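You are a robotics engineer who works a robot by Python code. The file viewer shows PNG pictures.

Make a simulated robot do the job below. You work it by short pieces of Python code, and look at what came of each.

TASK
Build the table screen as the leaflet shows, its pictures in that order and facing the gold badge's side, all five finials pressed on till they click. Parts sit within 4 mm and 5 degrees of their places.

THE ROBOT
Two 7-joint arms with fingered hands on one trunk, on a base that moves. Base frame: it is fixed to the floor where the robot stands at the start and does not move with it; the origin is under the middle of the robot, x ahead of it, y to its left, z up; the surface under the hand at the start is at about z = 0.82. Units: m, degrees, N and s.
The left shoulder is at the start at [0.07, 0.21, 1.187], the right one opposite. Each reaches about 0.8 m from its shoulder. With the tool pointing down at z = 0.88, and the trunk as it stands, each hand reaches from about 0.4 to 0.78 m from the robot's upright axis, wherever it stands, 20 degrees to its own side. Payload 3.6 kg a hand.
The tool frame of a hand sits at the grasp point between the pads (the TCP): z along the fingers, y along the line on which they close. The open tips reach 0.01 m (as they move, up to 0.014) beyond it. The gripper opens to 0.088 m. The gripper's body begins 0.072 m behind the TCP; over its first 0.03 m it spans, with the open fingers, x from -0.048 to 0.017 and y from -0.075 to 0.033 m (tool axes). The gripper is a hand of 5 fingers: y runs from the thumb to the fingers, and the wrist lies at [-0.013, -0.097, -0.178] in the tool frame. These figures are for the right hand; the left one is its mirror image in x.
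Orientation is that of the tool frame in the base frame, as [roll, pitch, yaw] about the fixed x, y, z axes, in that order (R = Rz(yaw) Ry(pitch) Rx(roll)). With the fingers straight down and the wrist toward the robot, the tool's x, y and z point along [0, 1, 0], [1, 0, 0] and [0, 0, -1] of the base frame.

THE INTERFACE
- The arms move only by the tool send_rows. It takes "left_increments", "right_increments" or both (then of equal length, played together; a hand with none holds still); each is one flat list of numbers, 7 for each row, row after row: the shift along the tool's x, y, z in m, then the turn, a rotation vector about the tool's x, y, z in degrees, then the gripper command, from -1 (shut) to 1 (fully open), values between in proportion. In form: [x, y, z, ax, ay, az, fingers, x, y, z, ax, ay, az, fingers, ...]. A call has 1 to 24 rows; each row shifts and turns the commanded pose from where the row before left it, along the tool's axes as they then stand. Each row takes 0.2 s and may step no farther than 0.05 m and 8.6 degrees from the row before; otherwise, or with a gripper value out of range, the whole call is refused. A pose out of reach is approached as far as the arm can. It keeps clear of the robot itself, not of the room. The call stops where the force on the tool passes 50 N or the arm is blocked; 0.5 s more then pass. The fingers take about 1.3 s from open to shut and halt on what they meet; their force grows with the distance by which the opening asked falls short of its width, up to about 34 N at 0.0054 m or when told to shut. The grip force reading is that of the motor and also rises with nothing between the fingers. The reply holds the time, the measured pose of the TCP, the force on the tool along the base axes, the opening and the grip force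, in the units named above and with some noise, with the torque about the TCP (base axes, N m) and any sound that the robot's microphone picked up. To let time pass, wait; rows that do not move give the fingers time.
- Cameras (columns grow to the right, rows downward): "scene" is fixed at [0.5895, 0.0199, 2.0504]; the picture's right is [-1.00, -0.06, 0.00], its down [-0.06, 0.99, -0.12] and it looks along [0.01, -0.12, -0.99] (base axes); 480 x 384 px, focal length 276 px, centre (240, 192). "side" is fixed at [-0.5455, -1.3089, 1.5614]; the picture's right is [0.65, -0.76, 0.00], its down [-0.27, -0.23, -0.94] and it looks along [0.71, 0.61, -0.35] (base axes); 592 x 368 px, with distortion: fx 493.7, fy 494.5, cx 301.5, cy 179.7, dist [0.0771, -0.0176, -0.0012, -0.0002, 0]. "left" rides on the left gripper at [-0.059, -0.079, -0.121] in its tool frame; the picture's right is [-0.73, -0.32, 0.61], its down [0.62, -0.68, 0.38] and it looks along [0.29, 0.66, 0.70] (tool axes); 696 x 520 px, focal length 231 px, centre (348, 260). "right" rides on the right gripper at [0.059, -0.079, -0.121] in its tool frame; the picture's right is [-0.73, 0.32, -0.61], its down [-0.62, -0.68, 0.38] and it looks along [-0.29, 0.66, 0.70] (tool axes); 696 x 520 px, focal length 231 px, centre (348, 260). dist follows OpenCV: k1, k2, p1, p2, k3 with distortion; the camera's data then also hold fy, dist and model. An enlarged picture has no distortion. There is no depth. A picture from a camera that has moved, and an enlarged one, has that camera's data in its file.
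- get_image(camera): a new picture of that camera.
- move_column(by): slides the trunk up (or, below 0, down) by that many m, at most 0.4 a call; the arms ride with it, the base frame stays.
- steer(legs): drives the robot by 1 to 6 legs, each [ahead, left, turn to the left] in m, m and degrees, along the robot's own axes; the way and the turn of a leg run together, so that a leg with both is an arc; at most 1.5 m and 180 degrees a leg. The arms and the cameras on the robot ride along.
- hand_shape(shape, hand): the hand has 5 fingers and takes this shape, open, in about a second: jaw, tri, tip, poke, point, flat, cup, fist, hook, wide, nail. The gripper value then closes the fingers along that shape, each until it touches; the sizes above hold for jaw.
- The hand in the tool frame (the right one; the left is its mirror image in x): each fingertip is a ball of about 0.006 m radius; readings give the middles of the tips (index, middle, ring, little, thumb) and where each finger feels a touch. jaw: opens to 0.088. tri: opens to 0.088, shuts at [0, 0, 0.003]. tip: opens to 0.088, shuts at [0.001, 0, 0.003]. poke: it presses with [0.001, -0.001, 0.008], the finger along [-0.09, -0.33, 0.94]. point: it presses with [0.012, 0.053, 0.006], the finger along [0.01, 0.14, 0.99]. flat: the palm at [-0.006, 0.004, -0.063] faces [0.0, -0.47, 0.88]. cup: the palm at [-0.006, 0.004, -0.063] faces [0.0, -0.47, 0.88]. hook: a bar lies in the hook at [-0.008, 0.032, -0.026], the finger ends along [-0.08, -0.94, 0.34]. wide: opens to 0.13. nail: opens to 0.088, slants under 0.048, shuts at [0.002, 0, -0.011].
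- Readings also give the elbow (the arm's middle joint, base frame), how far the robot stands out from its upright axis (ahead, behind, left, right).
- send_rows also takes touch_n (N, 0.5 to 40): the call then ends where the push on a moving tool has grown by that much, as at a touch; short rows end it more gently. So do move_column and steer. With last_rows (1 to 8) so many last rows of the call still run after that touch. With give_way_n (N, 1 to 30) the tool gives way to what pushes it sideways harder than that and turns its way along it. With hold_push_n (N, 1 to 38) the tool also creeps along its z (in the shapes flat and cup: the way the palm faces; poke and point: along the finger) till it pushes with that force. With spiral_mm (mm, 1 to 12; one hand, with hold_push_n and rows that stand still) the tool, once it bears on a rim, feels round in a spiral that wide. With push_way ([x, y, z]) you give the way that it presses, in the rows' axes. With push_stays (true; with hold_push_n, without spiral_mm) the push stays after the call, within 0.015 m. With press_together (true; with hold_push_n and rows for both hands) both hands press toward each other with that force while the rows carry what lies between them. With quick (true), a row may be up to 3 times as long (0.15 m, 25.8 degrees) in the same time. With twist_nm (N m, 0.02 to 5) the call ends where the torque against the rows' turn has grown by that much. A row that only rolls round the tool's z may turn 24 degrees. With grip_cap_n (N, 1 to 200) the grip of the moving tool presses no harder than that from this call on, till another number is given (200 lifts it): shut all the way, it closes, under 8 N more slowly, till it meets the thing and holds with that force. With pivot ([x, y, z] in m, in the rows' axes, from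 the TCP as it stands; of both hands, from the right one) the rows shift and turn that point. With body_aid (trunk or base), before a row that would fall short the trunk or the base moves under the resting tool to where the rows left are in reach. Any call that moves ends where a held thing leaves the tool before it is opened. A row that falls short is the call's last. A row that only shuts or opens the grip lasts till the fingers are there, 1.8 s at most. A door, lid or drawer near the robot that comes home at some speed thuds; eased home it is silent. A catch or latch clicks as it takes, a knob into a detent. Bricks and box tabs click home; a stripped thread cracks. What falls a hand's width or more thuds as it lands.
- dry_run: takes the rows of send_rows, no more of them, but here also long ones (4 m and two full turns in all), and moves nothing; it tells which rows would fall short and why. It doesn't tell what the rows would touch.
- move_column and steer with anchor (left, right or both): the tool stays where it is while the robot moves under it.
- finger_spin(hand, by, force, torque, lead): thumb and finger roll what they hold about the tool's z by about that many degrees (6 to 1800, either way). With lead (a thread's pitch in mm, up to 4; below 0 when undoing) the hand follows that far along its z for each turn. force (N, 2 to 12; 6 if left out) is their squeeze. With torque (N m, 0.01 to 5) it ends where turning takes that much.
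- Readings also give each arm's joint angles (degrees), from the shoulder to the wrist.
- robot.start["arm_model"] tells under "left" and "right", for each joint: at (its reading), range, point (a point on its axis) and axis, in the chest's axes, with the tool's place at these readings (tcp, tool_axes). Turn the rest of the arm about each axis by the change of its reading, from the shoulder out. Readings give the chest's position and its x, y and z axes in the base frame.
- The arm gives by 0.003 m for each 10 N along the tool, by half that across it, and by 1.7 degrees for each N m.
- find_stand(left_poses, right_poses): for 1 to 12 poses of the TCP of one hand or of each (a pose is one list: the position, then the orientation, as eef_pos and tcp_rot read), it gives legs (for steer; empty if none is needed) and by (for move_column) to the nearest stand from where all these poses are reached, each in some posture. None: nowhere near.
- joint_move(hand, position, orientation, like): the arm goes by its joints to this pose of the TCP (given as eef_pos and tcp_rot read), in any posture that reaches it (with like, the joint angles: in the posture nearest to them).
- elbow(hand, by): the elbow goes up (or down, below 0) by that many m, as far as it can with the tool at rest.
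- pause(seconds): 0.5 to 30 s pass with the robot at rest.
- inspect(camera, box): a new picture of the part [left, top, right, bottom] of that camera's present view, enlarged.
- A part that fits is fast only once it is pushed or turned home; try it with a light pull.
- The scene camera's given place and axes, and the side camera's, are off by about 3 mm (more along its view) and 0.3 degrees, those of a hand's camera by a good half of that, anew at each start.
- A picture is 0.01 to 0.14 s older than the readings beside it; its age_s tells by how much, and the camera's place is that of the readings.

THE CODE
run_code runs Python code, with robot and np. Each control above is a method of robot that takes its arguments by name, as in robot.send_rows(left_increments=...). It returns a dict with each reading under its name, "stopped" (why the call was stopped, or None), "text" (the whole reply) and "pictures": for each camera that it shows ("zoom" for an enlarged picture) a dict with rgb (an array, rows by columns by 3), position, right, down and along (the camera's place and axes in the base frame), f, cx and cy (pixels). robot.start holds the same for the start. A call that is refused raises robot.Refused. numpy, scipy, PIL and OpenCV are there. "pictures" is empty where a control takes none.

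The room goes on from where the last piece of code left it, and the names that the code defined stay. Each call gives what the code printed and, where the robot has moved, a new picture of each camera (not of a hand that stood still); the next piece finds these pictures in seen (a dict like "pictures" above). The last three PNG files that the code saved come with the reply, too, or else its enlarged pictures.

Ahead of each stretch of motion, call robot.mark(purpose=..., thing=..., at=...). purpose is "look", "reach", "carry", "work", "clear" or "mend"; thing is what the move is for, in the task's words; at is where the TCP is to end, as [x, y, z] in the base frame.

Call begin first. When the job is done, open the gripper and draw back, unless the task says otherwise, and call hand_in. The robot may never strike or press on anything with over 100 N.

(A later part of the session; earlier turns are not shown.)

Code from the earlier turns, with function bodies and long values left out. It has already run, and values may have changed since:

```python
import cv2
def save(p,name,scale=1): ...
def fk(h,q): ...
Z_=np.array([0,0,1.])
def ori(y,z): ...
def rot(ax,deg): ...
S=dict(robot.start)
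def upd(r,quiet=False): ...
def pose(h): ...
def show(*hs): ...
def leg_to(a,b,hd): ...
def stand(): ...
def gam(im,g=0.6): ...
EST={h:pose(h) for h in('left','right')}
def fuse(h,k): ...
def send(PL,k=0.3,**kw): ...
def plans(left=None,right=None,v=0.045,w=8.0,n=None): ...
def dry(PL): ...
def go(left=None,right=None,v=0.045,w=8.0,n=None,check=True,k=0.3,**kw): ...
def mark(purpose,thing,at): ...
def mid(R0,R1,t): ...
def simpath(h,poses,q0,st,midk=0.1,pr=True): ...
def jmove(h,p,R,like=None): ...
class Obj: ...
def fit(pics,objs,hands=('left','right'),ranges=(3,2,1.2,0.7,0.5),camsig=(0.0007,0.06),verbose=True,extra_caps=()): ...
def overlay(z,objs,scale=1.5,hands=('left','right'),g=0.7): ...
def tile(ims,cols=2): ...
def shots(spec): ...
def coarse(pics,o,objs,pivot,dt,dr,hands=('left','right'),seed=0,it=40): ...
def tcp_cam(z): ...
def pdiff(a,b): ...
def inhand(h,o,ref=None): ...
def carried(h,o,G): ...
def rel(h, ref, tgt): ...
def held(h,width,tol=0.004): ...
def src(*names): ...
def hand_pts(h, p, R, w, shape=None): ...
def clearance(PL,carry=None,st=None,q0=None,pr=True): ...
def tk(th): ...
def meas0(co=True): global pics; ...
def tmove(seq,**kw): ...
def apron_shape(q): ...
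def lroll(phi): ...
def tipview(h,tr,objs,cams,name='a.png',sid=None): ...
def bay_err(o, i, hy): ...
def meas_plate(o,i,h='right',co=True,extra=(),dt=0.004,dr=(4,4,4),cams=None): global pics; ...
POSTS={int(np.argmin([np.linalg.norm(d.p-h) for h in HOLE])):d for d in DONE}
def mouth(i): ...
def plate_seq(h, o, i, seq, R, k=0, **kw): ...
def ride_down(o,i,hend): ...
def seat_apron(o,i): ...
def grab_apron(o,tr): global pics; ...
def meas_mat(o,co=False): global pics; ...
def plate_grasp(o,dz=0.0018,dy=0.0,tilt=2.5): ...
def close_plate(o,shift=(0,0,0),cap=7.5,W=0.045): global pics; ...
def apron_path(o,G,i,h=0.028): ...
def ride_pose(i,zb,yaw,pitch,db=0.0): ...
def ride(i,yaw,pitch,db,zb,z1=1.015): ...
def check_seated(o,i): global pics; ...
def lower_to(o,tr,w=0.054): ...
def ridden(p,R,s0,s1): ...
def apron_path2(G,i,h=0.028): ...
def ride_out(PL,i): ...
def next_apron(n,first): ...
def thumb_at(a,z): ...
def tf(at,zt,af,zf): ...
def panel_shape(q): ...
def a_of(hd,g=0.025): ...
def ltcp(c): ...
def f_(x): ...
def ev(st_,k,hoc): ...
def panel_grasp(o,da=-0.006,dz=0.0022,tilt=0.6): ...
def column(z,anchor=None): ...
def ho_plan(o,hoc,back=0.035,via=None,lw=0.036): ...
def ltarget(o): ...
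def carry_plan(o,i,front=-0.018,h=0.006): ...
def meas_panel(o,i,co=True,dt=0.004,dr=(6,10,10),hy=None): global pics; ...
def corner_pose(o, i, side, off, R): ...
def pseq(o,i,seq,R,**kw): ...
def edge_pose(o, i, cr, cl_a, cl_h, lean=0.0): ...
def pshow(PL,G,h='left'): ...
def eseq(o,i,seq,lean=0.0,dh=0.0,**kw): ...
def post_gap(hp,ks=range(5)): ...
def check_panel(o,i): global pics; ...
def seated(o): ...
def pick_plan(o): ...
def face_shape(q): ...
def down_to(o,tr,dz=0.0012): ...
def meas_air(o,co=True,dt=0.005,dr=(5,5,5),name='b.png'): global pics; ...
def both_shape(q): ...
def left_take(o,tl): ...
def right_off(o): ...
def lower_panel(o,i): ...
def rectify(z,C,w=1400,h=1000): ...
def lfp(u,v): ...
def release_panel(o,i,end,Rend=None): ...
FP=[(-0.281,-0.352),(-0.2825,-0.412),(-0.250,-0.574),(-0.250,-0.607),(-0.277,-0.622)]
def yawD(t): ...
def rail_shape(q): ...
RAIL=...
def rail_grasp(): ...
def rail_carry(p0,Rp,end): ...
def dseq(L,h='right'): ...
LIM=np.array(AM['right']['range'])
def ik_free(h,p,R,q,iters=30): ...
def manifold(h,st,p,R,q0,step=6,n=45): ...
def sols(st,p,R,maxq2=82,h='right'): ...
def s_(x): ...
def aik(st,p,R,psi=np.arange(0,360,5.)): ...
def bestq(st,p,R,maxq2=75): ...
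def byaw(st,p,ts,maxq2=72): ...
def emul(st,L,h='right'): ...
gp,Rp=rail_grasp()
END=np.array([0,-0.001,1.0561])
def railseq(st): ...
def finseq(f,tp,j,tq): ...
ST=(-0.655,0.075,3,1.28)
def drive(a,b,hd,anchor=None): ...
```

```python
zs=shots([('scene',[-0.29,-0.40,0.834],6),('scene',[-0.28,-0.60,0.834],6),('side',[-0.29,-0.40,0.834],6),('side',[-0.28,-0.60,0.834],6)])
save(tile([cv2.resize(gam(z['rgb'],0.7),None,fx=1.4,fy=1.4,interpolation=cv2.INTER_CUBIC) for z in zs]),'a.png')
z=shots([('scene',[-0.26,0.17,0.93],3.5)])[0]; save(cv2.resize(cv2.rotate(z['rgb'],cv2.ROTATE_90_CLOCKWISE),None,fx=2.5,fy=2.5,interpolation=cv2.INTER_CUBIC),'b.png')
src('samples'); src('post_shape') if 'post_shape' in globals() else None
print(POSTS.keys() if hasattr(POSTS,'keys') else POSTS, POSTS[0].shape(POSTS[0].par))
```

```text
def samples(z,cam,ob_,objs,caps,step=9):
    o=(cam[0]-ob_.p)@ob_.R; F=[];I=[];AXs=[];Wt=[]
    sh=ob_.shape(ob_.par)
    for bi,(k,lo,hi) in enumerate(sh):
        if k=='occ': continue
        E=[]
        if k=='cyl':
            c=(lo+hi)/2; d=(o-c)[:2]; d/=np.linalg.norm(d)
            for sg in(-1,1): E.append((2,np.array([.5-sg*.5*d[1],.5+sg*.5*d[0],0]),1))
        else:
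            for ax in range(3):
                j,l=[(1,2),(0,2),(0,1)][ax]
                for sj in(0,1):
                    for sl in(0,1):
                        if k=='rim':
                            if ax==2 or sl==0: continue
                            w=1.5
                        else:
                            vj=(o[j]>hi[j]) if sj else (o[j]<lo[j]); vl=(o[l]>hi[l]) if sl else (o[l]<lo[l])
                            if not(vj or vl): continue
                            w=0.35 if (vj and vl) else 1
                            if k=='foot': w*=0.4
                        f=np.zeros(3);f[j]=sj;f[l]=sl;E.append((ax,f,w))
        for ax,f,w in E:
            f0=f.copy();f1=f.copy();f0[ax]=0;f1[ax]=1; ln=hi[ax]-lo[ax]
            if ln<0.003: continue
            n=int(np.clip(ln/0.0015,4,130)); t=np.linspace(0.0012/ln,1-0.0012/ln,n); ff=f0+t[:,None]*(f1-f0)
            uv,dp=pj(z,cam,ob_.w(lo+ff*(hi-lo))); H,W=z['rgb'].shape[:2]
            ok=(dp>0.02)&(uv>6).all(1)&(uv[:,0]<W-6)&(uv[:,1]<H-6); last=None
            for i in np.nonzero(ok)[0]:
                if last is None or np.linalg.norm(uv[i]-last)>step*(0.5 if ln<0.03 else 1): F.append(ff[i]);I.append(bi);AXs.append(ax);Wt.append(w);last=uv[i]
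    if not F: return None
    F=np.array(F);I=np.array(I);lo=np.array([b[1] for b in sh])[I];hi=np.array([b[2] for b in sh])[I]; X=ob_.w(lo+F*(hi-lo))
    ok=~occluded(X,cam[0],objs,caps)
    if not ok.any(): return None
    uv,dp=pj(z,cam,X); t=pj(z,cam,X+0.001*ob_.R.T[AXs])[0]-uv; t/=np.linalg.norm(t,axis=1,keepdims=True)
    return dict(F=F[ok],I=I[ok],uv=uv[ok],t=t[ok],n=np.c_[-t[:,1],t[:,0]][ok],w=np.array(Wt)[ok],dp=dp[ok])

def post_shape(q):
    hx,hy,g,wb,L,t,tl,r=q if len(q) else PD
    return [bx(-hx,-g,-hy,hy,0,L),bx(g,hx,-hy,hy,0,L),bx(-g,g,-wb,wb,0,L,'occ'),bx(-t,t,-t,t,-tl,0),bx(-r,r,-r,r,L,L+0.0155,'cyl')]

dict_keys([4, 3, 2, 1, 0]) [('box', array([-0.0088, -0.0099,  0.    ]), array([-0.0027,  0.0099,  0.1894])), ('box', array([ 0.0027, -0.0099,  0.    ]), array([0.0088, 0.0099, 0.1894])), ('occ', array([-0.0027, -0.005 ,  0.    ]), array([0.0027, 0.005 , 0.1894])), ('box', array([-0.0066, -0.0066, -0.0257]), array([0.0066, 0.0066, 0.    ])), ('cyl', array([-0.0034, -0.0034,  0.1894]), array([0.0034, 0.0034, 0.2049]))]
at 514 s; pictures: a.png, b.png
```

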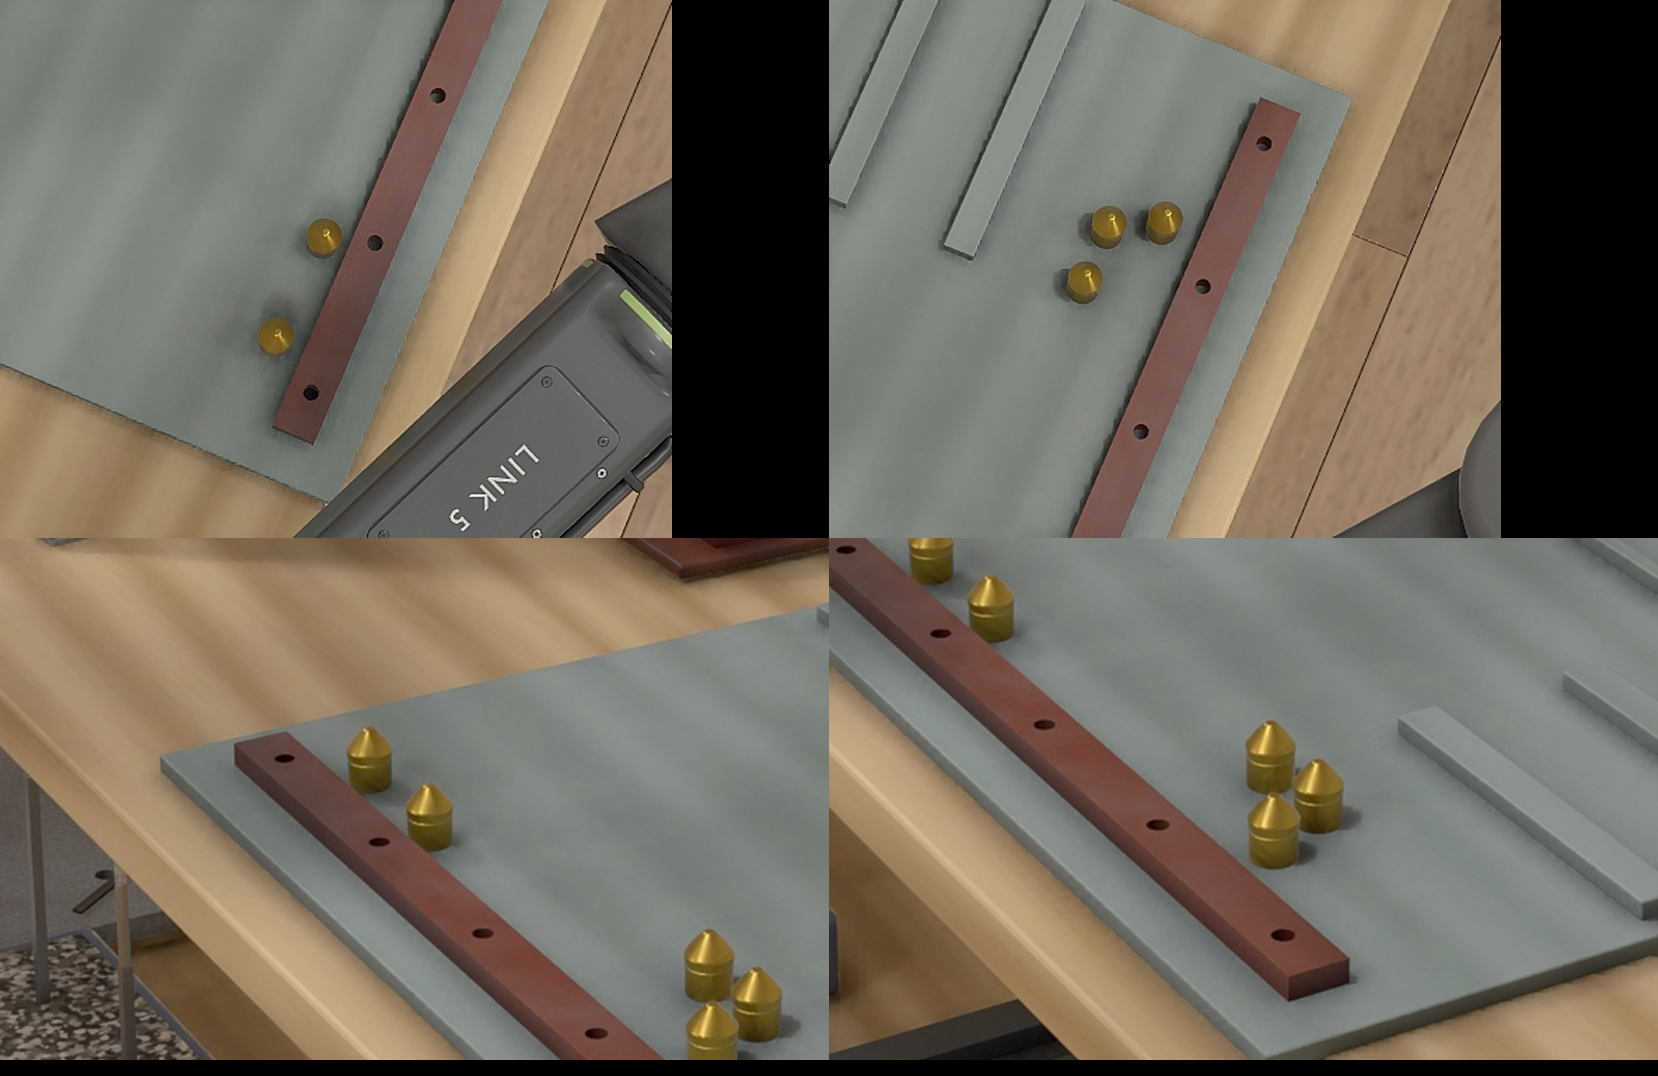

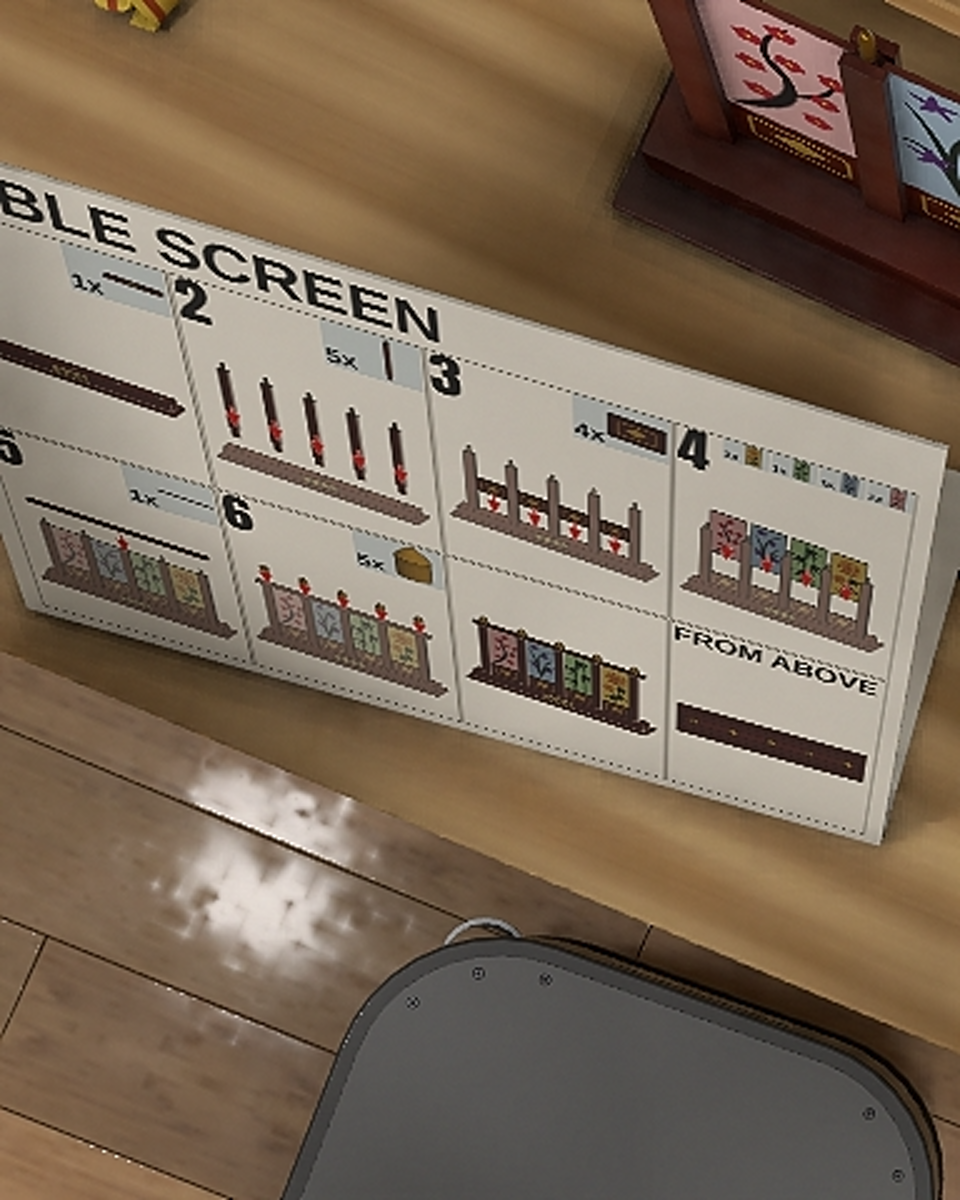

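```python
Rh=EST['right'][1]
W=[([-0.235,-0.33,1.04],mid(Rh,Rp,0.6),0.06),(gp+[0,0,0.09],Rp,0.046),(gp+[0,0,0.045],Rp,0.046)]
PL=plans(right=W); print(dry(PL)); clearance(PL)
print(dseq([w[:2] for w in W]+railseq(stand())[2:]))
```

```text
every row is in reach
n 16 {'Ljm': (31, 15), 'Rjm': (2, 3), 'Rtable': (43, 15)} {'right': [31, 98, -87, 85, 12, 12, 81]}
every row is in reach
at 514 s; pictures: scene, side
```

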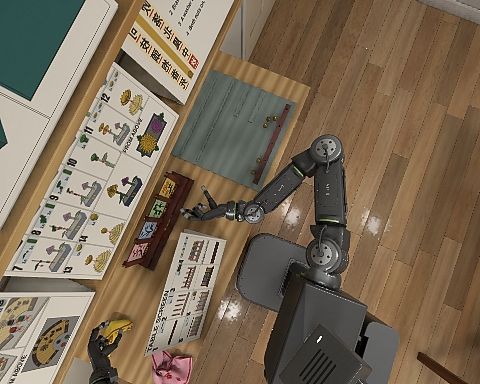

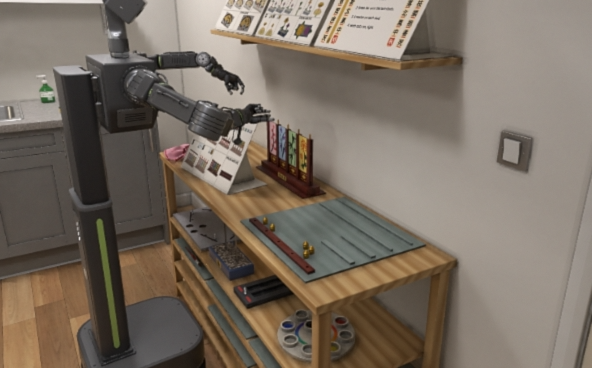

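```python
W=[([-0.185,-0.33,1.03],mid(Rh,Rp,0.55),0.06),(gp+[0,0,0.09],Rp,0.046),(gp+[0,0,0.045],Rp,0.046)]
PL=plans(right=W); t=dry(PL); print(t); res,_=clearance(PL)
t2=dseq([w[:2] for w in W]+railseq(stand())[2:]); print(t2)
assert t.startswith('every') and t2.startswith('every') and res['Rpost'][0]>0.04 and res['Rleaf'][0]>0.03
mark('reach','top rail',gp); send(PL); show('right')
print(dseq(railseq(stand())[2:]))
```

```text
every row is in reach
n 16 {'Ljm': (31, 15), 'Rjm': (6, 1), 'Rtable': (43, 15)} {'right': [30, 98, -86, 85, 13, 12, 80]}
every row is in reach
  >> right joints allow a turn about the tool's z of [180.0, -70.0]
right p [-0.3085 -0.5094  0.8829] y [ 1.     0.005 -0.002] z [-0.002  0.005 -1.   ] w 0.0463 gf 0.1 F [ 0.8 -0.8  0. ] q [ 30  98 -86  86  14  12  79] el [-0.57 -0.44  1.29]
right hand would fall short: row 5, 6, 7 (row 5: joint 2, 7 at its end (1 is at the shoulder); short by 0.179 m and 0.0 degrees; another posture of the arm reaches the last pose; with body_aid the robot looks for a place from which the rows are in reach)
at 517 s; pictures: scene, right, side
```

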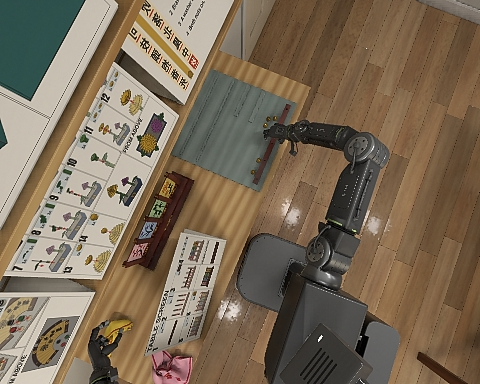

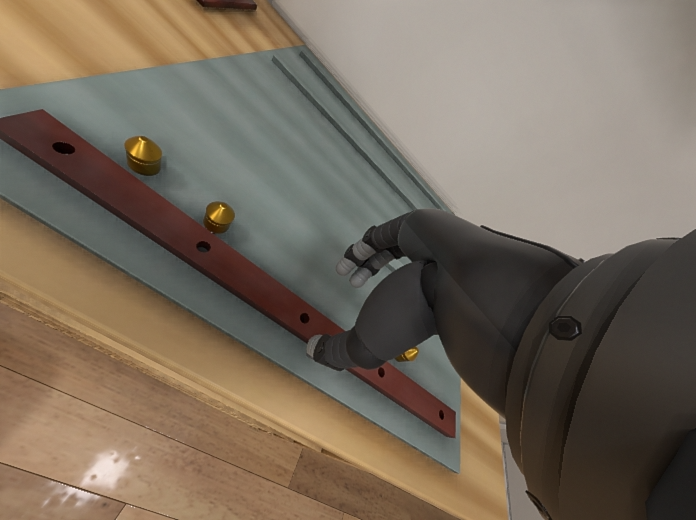

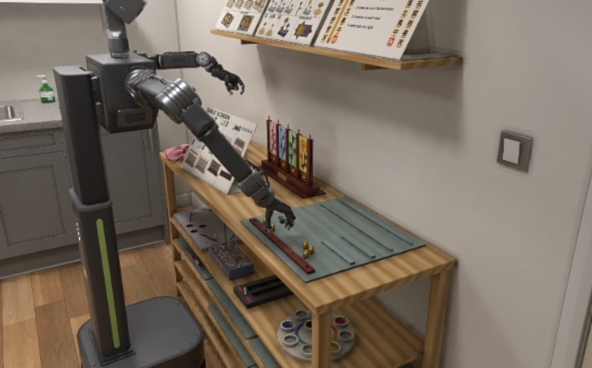

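```python
st=stand(); q,el=aik(st,*EST['right'],psi=np.arange(0,360,10.))
CAR=[(gp,Rp),(gp+[0,0,0.045],Rp),([-0.2,-0.48,0.99],Rp),([-0.06,-0.36,1.09],Rp),([-0.01,-0.12,1.105],Rp),(END+[0,0,0.03],Rp),(END,Rp)]
PLc=plans(right=CAR)
for qq,e in zip(q,el):
    m=np.minimum(qq-LIM[:,0],LIM[:,1]-qq).min()
    if m>5 and e[0]<-0.45:
        sm=simpath('right',PLc['right'],qq,st,pr=False); Q=np.array([s[0] for s in sm])
        print(qq.round().astype(int),e.round(3),int(m),'| err',round(max(s[1] for s in sm),4),'minmargin',int(np.minimum(Q-LIM[:,0],LIM[:,1]-Q).min()),'maxq2',int(Q[:,1].max()),Q[-1].round().astype(int),sm[-1][2][3].round(2))
```

```text
[-21  38  47  85  64 -67 -40] [-0.632 -0.334  1.053] 14 | err 0.0 minmargin 14 maxq2 80 [ 90  28 -98  79  59 -62  64] [-0.29 -0.23  1.27]
[-15  33  51  85  58 -73 -44] [-0.614 -0.316  1.035] 8 | err 0.0 minmargin 14 maxq2 80 [ 90  28 -98  79  59 -62  64] [-0.29 -0.23  1.27]
[ 157   77  135   85 -124  -18 -133] [-0.526 -0.428  1.312] 12 | err 0.0549 minmargin 0 maxq2 82 [ 110  -23  147   60 -117  -33  -27] [-0.31 -0.01  1.35]
[-54  63  34  85  96 -33 -32] [-0.65  -0.412  1.182] 12 | err 0.0 minmargin 14 maxq2 80 [ 90  28 -98  79  59 -62  64] [-0.29 -0.23  1.27]
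[-46  58  35  85  88 -40 -32] [-0.656 -0.4    1.154] 19 | err 0.0 minmargin 14 maxq2 80 [ 90  28 -98  79  59 -62  64] [-0.29 -0.23  1.27]
[-39  52  37  85  82 -47 -33] [-0.658 -0.385  1.127] 26 | err 0.0 minmargin 14 maxq2 80 [ 90  28 -98  79  59 -62  64] [-0.29 -0.23  1.27]
[-33  47  40  85  76 -54 -35] [-0.654 -0.369  1.1  ] 27 | err 0.0 minmargin 14 maxq2 80 [ 90  28 -98  79  59 -62  64] [-0.29 -0.23  1.27]
[-27  42  43  85  70 -60 -37] [-0.645 -0.352  1.075] 20 | err 0.0 minmargin 14 maxq2 80 [ 90  28 -98  79  59 -62  64] [-0.29 -0.23  1.27]
at 517 s; pictures: none, as the robot has not moved
```

```python
q0=S['right_joint angles']
def simq(W,q0=None,pr=False):
    PL=plans(right=W); sm=simpath('right',PL['right'],q0 if q0 is not None else S['right_joint angles'],stand(),pr=pr); Q=np.array([s[0] for s in sm]); M=np.minimum(Q-LIM[:,0],LIM[:,1]-Q)
    print('n',len(Q),'err',round(max(s[1] for s in sm),4),'minmargin',int(M.min()),'J',np.unravel_index(M.argmin(),M.shape)[1]+1,'maxq2',int(Q[:,1].max()),'maxstep',int(abs(np.diff(Q,axis=0)).max()),Q[-1].round().astype(int),sm[-1][2][3].round(2)); return PL,Q
for name,mid_ in [('orig',[([-0.2,-0.48,0.99],Rp),([-0.06,-0.36,1.09],Rp)]),
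                  ('low1',[([-0.15,-0.48,0.895],Rp),([-0.04,-0.45,0.97],Rp),([-0.01,-0.38,1.09],Rp)]),
                  ('low2',[([-0.08,-0.47,0.895],Rp),([-0.02,-0.45,1.0],Rp),([-0.01,-0.38,1.10],Rp)]),
                  ('low3',[([-0.15,-0.40,0.895],Rp),([-0.11,-0.33,0.97],Rp),([-0.08,-0.26,1.10],Rp)]),
                  ('low4',[([-0.2,-0.40,0.895],Rp),([-0.11,-0.28,0.95],Rp),([-0.08,-0.24,1.10],Rp)])]:
    W=[(gp,Rp),(gp+[0,0,0.045],Rp)]+mid_+[([-0.01,-0.12,1.105],Rp),(END+[0,0,0.03],Rp),(END,Rp)]
    print(name); PL,Q=simq(W); print('   ',dry(PL)[:160])
```

```text
orig
n 20 err 0.1489 minmargin 0 J 2 maxq2 147 maxstep 34 [-63 147  28  86 -25   4 172] [-0.32 -0.27  1.37]
    right hand would fall short: row 13, 14, 15, 16, 17, 18, 19 (row 13: joint 2, 7 at its end (1 is at the shoulder); short by 0.036 m and 1.0 degrees; another pos
low1
n 22 err 0.1105 minmargin 0 J 7 maxq2 96 maxstep 40 [  47    1   -2   72 -164   81  172] [-0.33 -0.12  1.09]
    right hand would fall short: row 13, 14, 15, 16, 17, 18, 19, 20, 21 (row 13: joint 6, 7 at its end (1 is at the shoulder); short by 0.014 m and 0.0 degrees; ano
low2
n 23 err 0.1106 minmargin 0 J 7 maxq2 96 maxstep 40 [  47    1   -2   72 -164   81  172] [-0.33 -0.12  1.09]
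    right hand would fall short: row 14, 15, 16, 17, 18, 19, 20, 21, 22 (row 14: joint 6, 7 at its end (1 is at the shoulder); short by 0.022 m and 0.0 degrees; ano
low3
n 20 err 0.0606 minmargin 0 J 2 maxq2 147 maxstep 40 [-66 147  51  95  67 -43  79] [-0.32 -0.26  1.37]
    right hand would fall short: row 18, 19, 20 (row 18: joint 1, 2 at its end (1 is at the shoulder); short by 0.035 m and 0.0 degrees; another posture of the arm 
low4
n 20 err 0.0606 minmargin 0 J 2 maxq2 147 maxstep 30 [-66 147  51  95  67 -43  79] [-0.32 -0.26  1.37]
    every row is in reach
at 517 s; pictures: scene, side
```

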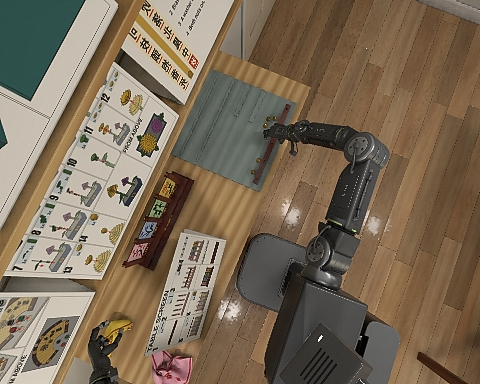

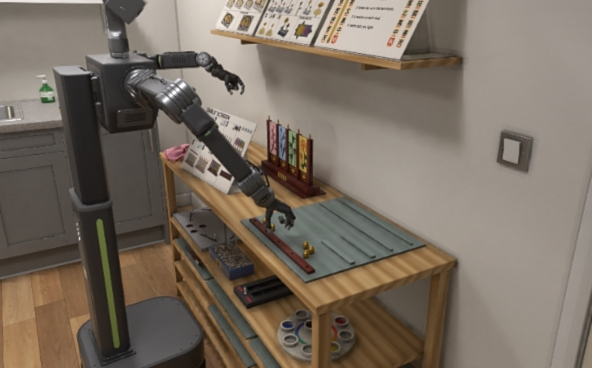

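```python
def jpath(qa,qb,st=None,w=0.046):
    st=st or stand(); out=[]
    for t in np.linspace(0,1,21):
        p,R,pts,_=fk('right',np.array(qa)*(1-t)+np.array(qb)*t); Rc=rot(Z_,st[2]); out.append((Rc@p+[st[0],st[1],st[3]],Rc@R,w))
    return out
for dz in (0.045,0.07):
  q,el=aik(stand(),gp+[0,0,dz],Rp,psi=np.arange(0,360,10.))
  for qq,e in zip(q,el):
    m=np.minimum(qq-LIM[:,0],LIM[:,1]-qq).min()
    if m>10 and e[0]<-0.55:
        P=jpath(S['right_joint angles'],qq); X=np.array([x[0] for x in P]); zmin=min((lambda h:(h[0][:,2]-h[1]).min())(hand_pts('right',*x)) for x in P)
        print(dz,qq.round().astype(int),int(m),'min',X.min(0).round(3),'max',X.max(0).round(3),'hand zmin',round(zmin,3),'mid',X[10].round(3))
```

```text
0.045 [-21  37  47  85  64 -67 -40] 14 min [-0.312 -0.509  0.884] max [-0.112 -0.425  0.919] hand zmin 0.872 mid [-0.112 -0.426  0.919]
0.045 [-54  63  34  85  96 -33 -32] 12 min [-0.312 -0.509  0.853] max [-0.208 -0.448  0.885] hand zmin 0.84 mid [-0.21  -0.448  0.86 ]
0.045 [-46  58  35  85  88 -40 -32] 19 min [-0.312 -0.509  0.859] max [-0.19  -0.441  0.885] hand zmin 0.845 mid [-0.191 -0.441  0.866]
0.045 [-39  52  37  85  81 -47 -33] 26 min [-0.312 -0.509  0.867] max [-0.172 -0.435  0.885] hand zmin 0.853 mid [-0.172 -0.435  0.874]
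0.045 [-33  47  40  85  75 -54 -34] 27 min [-0.312 -0.509  0.876] max [-0.152 -0.43   0.888] hand zmin 0.863 mid [-0.152 -0.43   0.886]
0.045 [-27  42  43  85  69 -60 -37] 20 min [-0.312 -0.509  0.884] max [-0.132 -0.427  0.901] hand zmin 0.872 mid [-0.132 -0.427  0.9  ]
0.07 [-21  38  49  88  63 -71 -38] 10 min [-0.312 -0.509  0.885] max [-0.109 -0.42   0.932] hand zmin 0.873 mid [-0.109 -0.421  0.931]
0.07 [-49  57  41  88  87 -44 -29] 16 min [-0.312 -0.509  0.871] max [-0.186 -0.434  0.91 ] hand zmin 0.856 mid [-0.187 -0.434  0.873]
0.07 [-41  52  42  88  80 -51 -30] 24 min [-0.312 -0.509  0.881] max [-0.167 -0.429  0.91 ] hand zmin 0.866 mid [-0.168 -0.429  0.883]
0.07 [-34  47  44  88  74 -58 -32] 23 min [-0.312 -0.509  0.885] max [-0.148 -0.425  0.91 ] hand zmin 0.872 mid [-0.148 -0.425  0.895]
0.07 [-27  42  46  88  69 -64 -35] 16 min [-0.312 -0.509  0.885] max [-0.128 -0.422  0.912] hand zmin 0.873 mid [-0.128 -0.422  0.911]
at 517 s; pictures: none, as the robot has not moved
```

```python
q,el=aik(stand(),gp+[0,0,0.06],Rp,psi=np.arange(0,360,2.)); i=np.argmin(abs(q-[-31,45,43,87,72,-58,-34]).sum(1)); print(q[i].round())
mark('reach','top rail',gp); jmove('right',gp+[0,0,0.06],Rp,like=q[i]); show('right')
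CAR=[(gp,Rp),(gp+[0,0,0.045],Rp),([-0.2,-0.48,0.99],Rp),([-0.06,-0.36,1.09],Rp),([-0.01,-0.12,1.105],Rp),(END+[0,0,0.03],Rp),(END,Rp)]
PL,Q=simq(CAR); print(dry(PL))
```

```text
[-31.  45.  43.  87.  72. -59. -34.]
right p [-0.3114 -0.5084  0.8984] y [1. 0. 0.] z [ 0.    -0.003 -1.   ] w 0.0464 gf 0.1 F [-0.9 -1.   0.4] q [-32  44  44  89  72 -58 -33] el [-0.66 -0.37  1.09]
n 21 err 0.0 minmargin 15 J 6 maxq2 78 maxstep 26 [ 90  28 -98  79  58 -62  65] [-0.29 -0.23  1.27]
every row is in reach
at 520 s; pictures: scene, right, side
```

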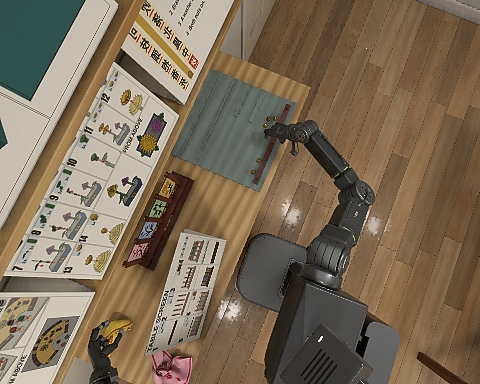

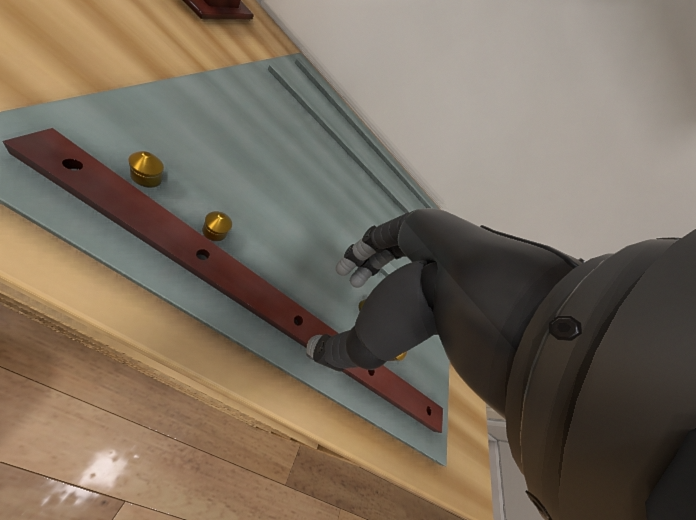

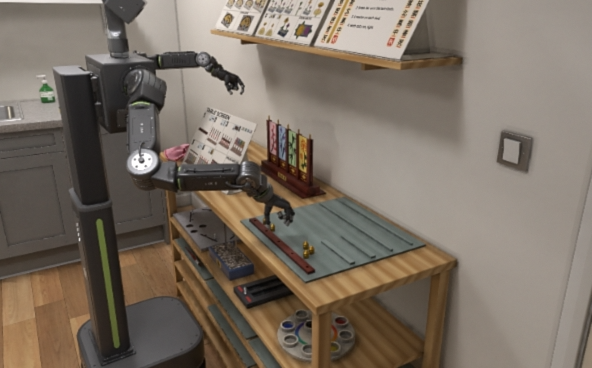

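```python
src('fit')
print(RAIL.st,RAIL.sr,RAIL.sp)
RAIL.st=np.array([0.003,0.003,0.001]); RAIL.sr=np.radians([0.1,0.1,1]) if np.max(RAIL.sr)<0.3 else RAIL.sr
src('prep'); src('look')
import inspect as _i
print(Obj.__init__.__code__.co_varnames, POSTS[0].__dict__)
```

```text
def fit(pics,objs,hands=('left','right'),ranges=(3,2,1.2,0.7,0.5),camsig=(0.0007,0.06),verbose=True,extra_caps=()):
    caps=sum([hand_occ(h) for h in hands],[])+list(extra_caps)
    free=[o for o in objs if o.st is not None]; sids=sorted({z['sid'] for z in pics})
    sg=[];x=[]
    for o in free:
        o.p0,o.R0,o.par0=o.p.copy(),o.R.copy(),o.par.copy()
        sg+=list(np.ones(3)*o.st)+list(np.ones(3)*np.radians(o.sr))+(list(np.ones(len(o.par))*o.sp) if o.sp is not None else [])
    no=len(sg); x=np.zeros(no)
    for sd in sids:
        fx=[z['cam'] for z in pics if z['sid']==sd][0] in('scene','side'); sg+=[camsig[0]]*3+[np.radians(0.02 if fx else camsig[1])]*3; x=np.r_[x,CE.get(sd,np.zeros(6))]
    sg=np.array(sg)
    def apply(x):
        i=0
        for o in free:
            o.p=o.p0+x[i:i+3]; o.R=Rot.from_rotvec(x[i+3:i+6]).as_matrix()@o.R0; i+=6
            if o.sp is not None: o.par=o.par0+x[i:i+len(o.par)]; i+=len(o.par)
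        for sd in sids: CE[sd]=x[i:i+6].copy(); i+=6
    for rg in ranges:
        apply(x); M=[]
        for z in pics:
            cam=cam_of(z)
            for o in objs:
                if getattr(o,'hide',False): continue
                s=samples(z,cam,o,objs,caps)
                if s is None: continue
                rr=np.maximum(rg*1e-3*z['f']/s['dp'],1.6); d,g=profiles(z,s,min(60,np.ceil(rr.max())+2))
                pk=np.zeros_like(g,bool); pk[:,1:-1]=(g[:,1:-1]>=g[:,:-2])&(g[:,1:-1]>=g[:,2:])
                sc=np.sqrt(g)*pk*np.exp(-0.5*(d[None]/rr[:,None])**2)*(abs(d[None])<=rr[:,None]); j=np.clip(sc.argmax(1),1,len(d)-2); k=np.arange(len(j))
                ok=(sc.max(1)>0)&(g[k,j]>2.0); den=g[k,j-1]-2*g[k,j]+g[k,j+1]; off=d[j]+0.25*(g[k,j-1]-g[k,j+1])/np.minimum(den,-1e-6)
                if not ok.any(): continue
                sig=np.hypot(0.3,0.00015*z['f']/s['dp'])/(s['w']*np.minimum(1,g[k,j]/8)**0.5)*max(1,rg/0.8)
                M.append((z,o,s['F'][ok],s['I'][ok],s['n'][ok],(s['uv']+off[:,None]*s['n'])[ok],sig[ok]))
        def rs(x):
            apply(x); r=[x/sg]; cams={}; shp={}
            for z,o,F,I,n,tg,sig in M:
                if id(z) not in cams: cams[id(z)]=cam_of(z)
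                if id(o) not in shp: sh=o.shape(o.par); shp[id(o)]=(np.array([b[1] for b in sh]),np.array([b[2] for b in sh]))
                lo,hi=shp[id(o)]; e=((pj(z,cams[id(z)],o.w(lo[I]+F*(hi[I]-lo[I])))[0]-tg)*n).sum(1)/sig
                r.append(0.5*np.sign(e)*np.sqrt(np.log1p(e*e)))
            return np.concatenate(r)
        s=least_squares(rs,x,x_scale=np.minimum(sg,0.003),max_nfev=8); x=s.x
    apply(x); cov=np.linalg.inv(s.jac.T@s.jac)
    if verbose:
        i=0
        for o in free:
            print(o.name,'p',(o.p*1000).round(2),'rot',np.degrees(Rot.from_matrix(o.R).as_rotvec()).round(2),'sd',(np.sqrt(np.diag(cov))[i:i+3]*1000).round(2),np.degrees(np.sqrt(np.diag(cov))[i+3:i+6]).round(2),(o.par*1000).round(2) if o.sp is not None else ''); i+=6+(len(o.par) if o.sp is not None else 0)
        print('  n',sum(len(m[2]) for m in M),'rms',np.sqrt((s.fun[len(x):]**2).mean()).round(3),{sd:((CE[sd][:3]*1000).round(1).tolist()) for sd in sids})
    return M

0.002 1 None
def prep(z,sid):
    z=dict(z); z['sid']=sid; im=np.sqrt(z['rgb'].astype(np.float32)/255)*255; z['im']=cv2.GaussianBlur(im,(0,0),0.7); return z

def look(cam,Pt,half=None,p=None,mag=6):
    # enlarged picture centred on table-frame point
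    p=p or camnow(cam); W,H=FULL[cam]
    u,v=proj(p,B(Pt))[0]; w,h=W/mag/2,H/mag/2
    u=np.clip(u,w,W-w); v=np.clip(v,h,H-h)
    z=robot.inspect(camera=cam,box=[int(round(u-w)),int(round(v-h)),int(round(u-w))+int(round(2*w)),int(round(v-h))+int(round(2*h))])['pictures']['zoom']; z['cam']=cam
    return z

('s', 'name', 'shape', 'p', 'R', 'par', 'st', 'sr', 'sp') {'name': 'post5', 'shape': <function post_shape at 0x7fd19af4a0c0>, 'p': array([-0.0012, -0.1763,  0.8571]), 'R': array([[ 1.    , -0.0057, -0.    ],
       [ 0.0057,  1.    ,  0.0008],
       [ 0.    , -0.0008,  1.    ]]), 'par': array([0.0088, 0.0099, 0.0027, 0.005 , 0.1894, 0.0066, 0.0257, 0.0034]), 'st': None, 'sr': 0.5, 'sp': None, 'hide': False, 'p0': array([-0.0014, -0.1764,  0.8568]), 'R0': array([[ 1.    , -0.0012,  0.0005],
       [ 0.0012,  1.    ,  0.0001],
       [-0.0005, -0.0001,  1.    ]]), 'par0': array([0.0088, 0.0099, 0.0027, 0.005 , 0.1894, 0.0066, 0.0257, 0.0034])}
at 520 s; pictures: none, as the robot has not moved
```

```python
RAIL.st=np.array([0.003,0.003,0.001]); RAIL.sr=np.array([0.2,0.3,1.0])
zs=shots([('right',RAIL.w([0,0.13,0]),2.2),('right',RAIL.w([0,-0.06,0]),2.5),('scene',RAIL.w([0,0.1,0]),6),('scene',RAIL.w([0,-0.1,0]),6),('side',RAIL.w([0,0.1,0]),6),('side',RAIL.w([0,-0.1,0]),6)])
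fit(zs,[RAIL],ranges=(4,3,2,1.2,0.7,0.5),camsig=(0.0007,0.06))
tr=tcp_cam(zs[0]); print(pdiff(tr,EST['right']),pdiff(pose('right'),EST['right']))
save(tile([overlay(z,[RAIL],1.2) for z in zs[:2]+zs[4:]]),'a.png')
print(S['right_fingertips'])
```

```text
rail p [-309.02 -508.45  833.97] rot [ 0.02 -0.15  0.13] sd [0.48 0.53 0.49] [0.04 0.22 0.03] 
  n 636 rms 0.151 {'right_180': [0.0, 0.0, -0.5], 'scene': [0.0, -0.2, -0.4], 'side': [0.2, 0.0, 0.0]}
(array([ 1.43, -0.69, -1.91]), array([ 0.  , -0.07, -0.17])) (array([-0.44,  0.27, -0.14]), array([-0.14, -0.  , -0.11]))
[[0.0065, 0.0288, 0.0029], [-0.0067, 0.0291, 0.003], [-0.0212, -0.0056, -0.0455], [-0.0303, -0.0071, -0.0522], [0.0007, -0.0302, 0.0029]]
at 520 s; pictures: a.png
```

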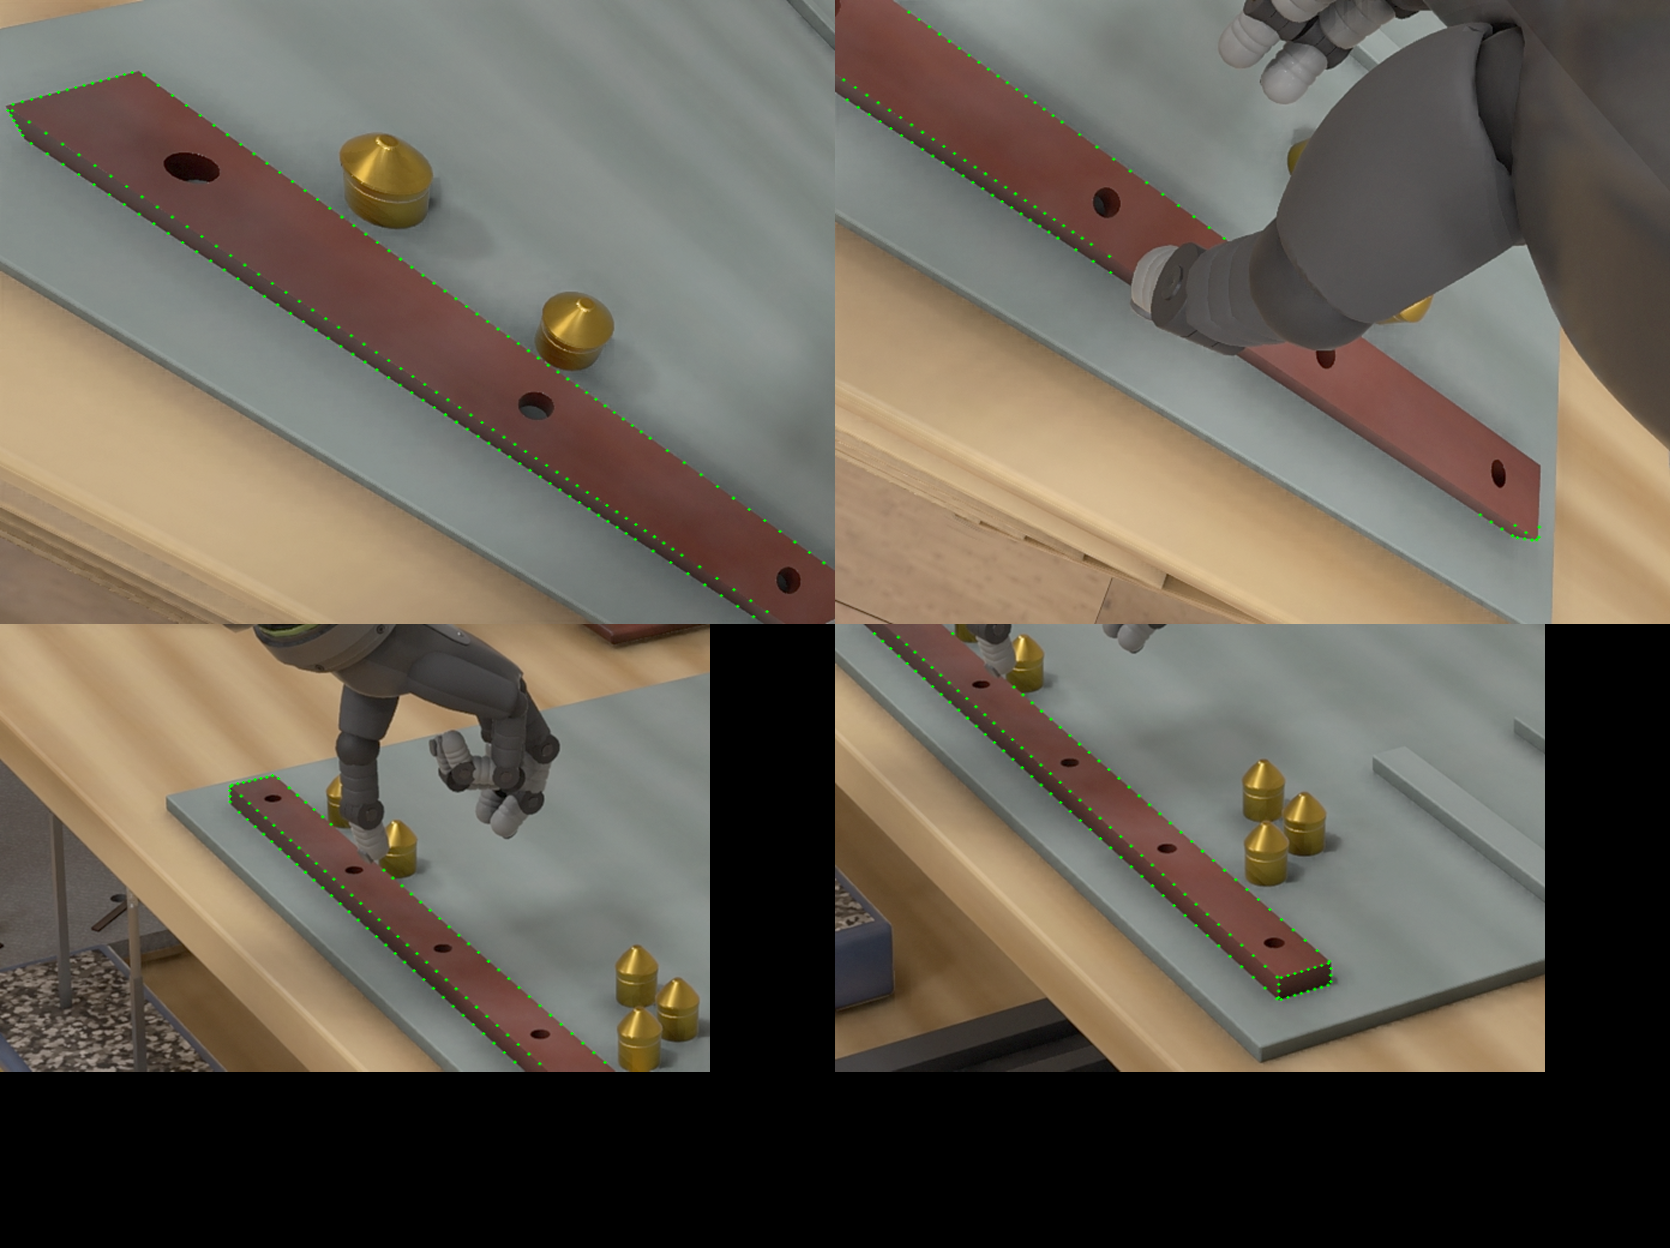

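```python
gp=RAIL.p+[-0.0008,0,0]; gp[2]=0.8392; Rp=ori(RAIL.R[:,0]*[1,1,0],-Z_)
pc,Rc=rel('right',tr,(gp,Rp))
mark('reach','top rail',gp)
go(right=[(pc,Rc,0.042)],v=0.018); show('right')
r=go(right=[(None,None,0.0)],n=1,check=False,grip_cap_n=7.5); show('right'); print(S['right_fingertips'],r.get('right_touch'))
```

```text
>> right joints allow a turn about the tool's z of [190.0, -60.0]
right p [-0.3121 -0.508   0.8417] y [ 1.     0.007 -0.002] z [-0.002 -0.    -1.   ] w 0.0417 gf 0.1 F [-0.3  0.8 -0.3] q [-27  42  37  80  72 -53 -41] el [-0.65 -0.35  1.07]
  >> left_mean force [0.06, 0.11, -0.02]
  >> right_mean force [0.15, -0.13, 0.06]
  >> right_touch [[0.0084, 0.0114, 0.0027], [-0.007, 0.0113, 0.0032], None, None, [0.0002, -0.0126, 0.0032]]
  >> right joints allow a turn about the tool's z of [190.0, -60.0]
right p [-0.312  -0.508   0.8415] y [ 1.     0.007 -0.002] z [-0.002 -0.    -1.   ] w 0.0201 gf 7.4 F [-0.5  0.8 -0.1] q [-27  42  37  80  72 -53 -41] el [-0.65 -0.35  1.07]
[[0.0078, 0.0162, 0.0033], [-0.0069, 0.0162, 0.0023], [-0.0212, -0.0055, -0.0505], [-0.0298, -0.0074, -0.0568], [0.0003, -0.0172, 0.0011]] [[0.0084, 0.0114, 0.0027], [-0.007, 0.0113, 0.0032], None, None, [0.0002, -0.0126, 0.0032]]
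at 524 s; pictures: scene, right, side
```

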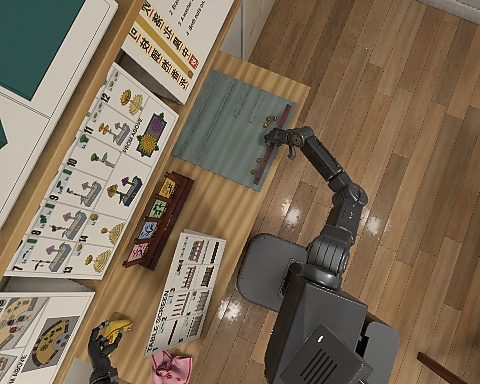

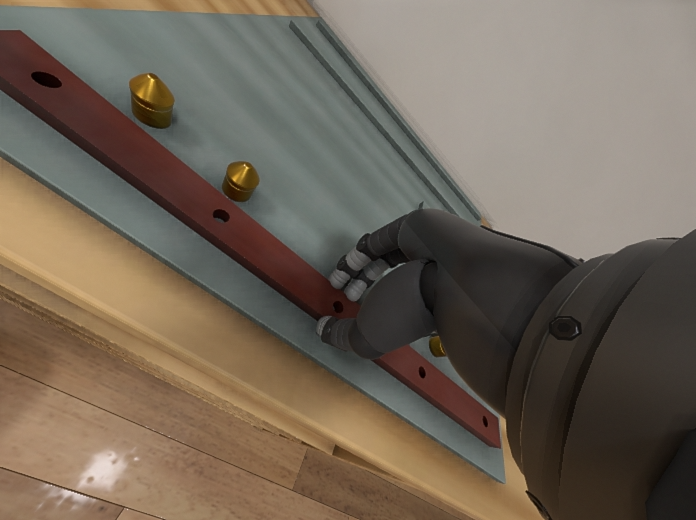

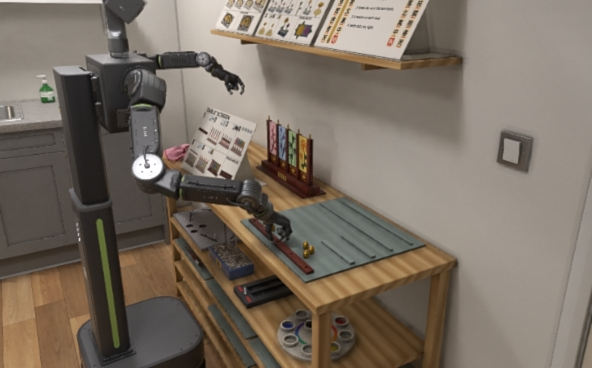

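```python
G=inhand('right',RAIL)
mark('carry','top rail',END)
p=EST['right'][0]; go(right=[(p+[-0.001,0,0.05],None,0.0)],v=0.018); show('right'); print(held('right',0.024))
carried('right',RAIL,G); RAIL.st=0.003; RAIL.sr=2.0
zs=shots([('right',RAIL.w([0,0.13,0]),2.0),('right',RAIL.w([0,-0.06,0]),2.5),('scene',RAIL.w([0,0.1,0]),6),('scene',RAIL.w([0,-0.1,0]),6),('side',RAIL.w([0,0.1,0]),6),('side',RAIL.w([0,-0.1,0]),6)])
print(coarse(zs,RAIL,[RAIL],RAIL.p.copy(),0.004,4))
fit(zs,[RAIL]); tr=tcp_cam(zs[0]); print(pdiff(tr,EST['right'])); GRAIL=inhand('right',RAIL,tr); print(GRAIL[0]*1000)
save(tile([overlay(z,[RAIL],1.2) for z in zs[:2]+zs[4:]]),'a.png')
```

```text
>> right_touch [[0.0062, 0.0121, 0.003], [-0.0069, 0.0105, 0.0023], None, None, [0.0, -0.012, 0.0035]]
  >> right joints allow a turn about the tool's z of [70.0, -60.0]
right p [-0.3125 -0.5066  0.8911] y [ 1.     0.007 -0.002] z [-0.002 -0.    -1.   ] w 0.0206 gf 7.8 F [ 0.2  0.6 -0.5] q [-32  44  43  88  72 -58 -34] el [-0.66 -0.36  1.09]
True
(array([-0.0026, -0.0005, -0.0001,  0.1146, -3.9884,  0.0392]), np.float64(-1250.0))
rail p [-313.01 -508.43  884.35] rot [ 0.13 -1.81  0.38] sd [0.47 0.6  0.55] [0.03 0.33 0.03] 
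  n 550 rms 0.155 {'right_181': [-0.3, 0.5, -0.3], 'scene': [0.2, -0.4, -0.3], 'side': [0.4, 0.1, 0.4]}
(array([ 1.5 , -0.6 , -1.65]), array([-0.12, -0.02,  0.02]))
[-0.3179 -1.8844  5.2746]
at 525 s; pictures: scene, right, side, a.png
```

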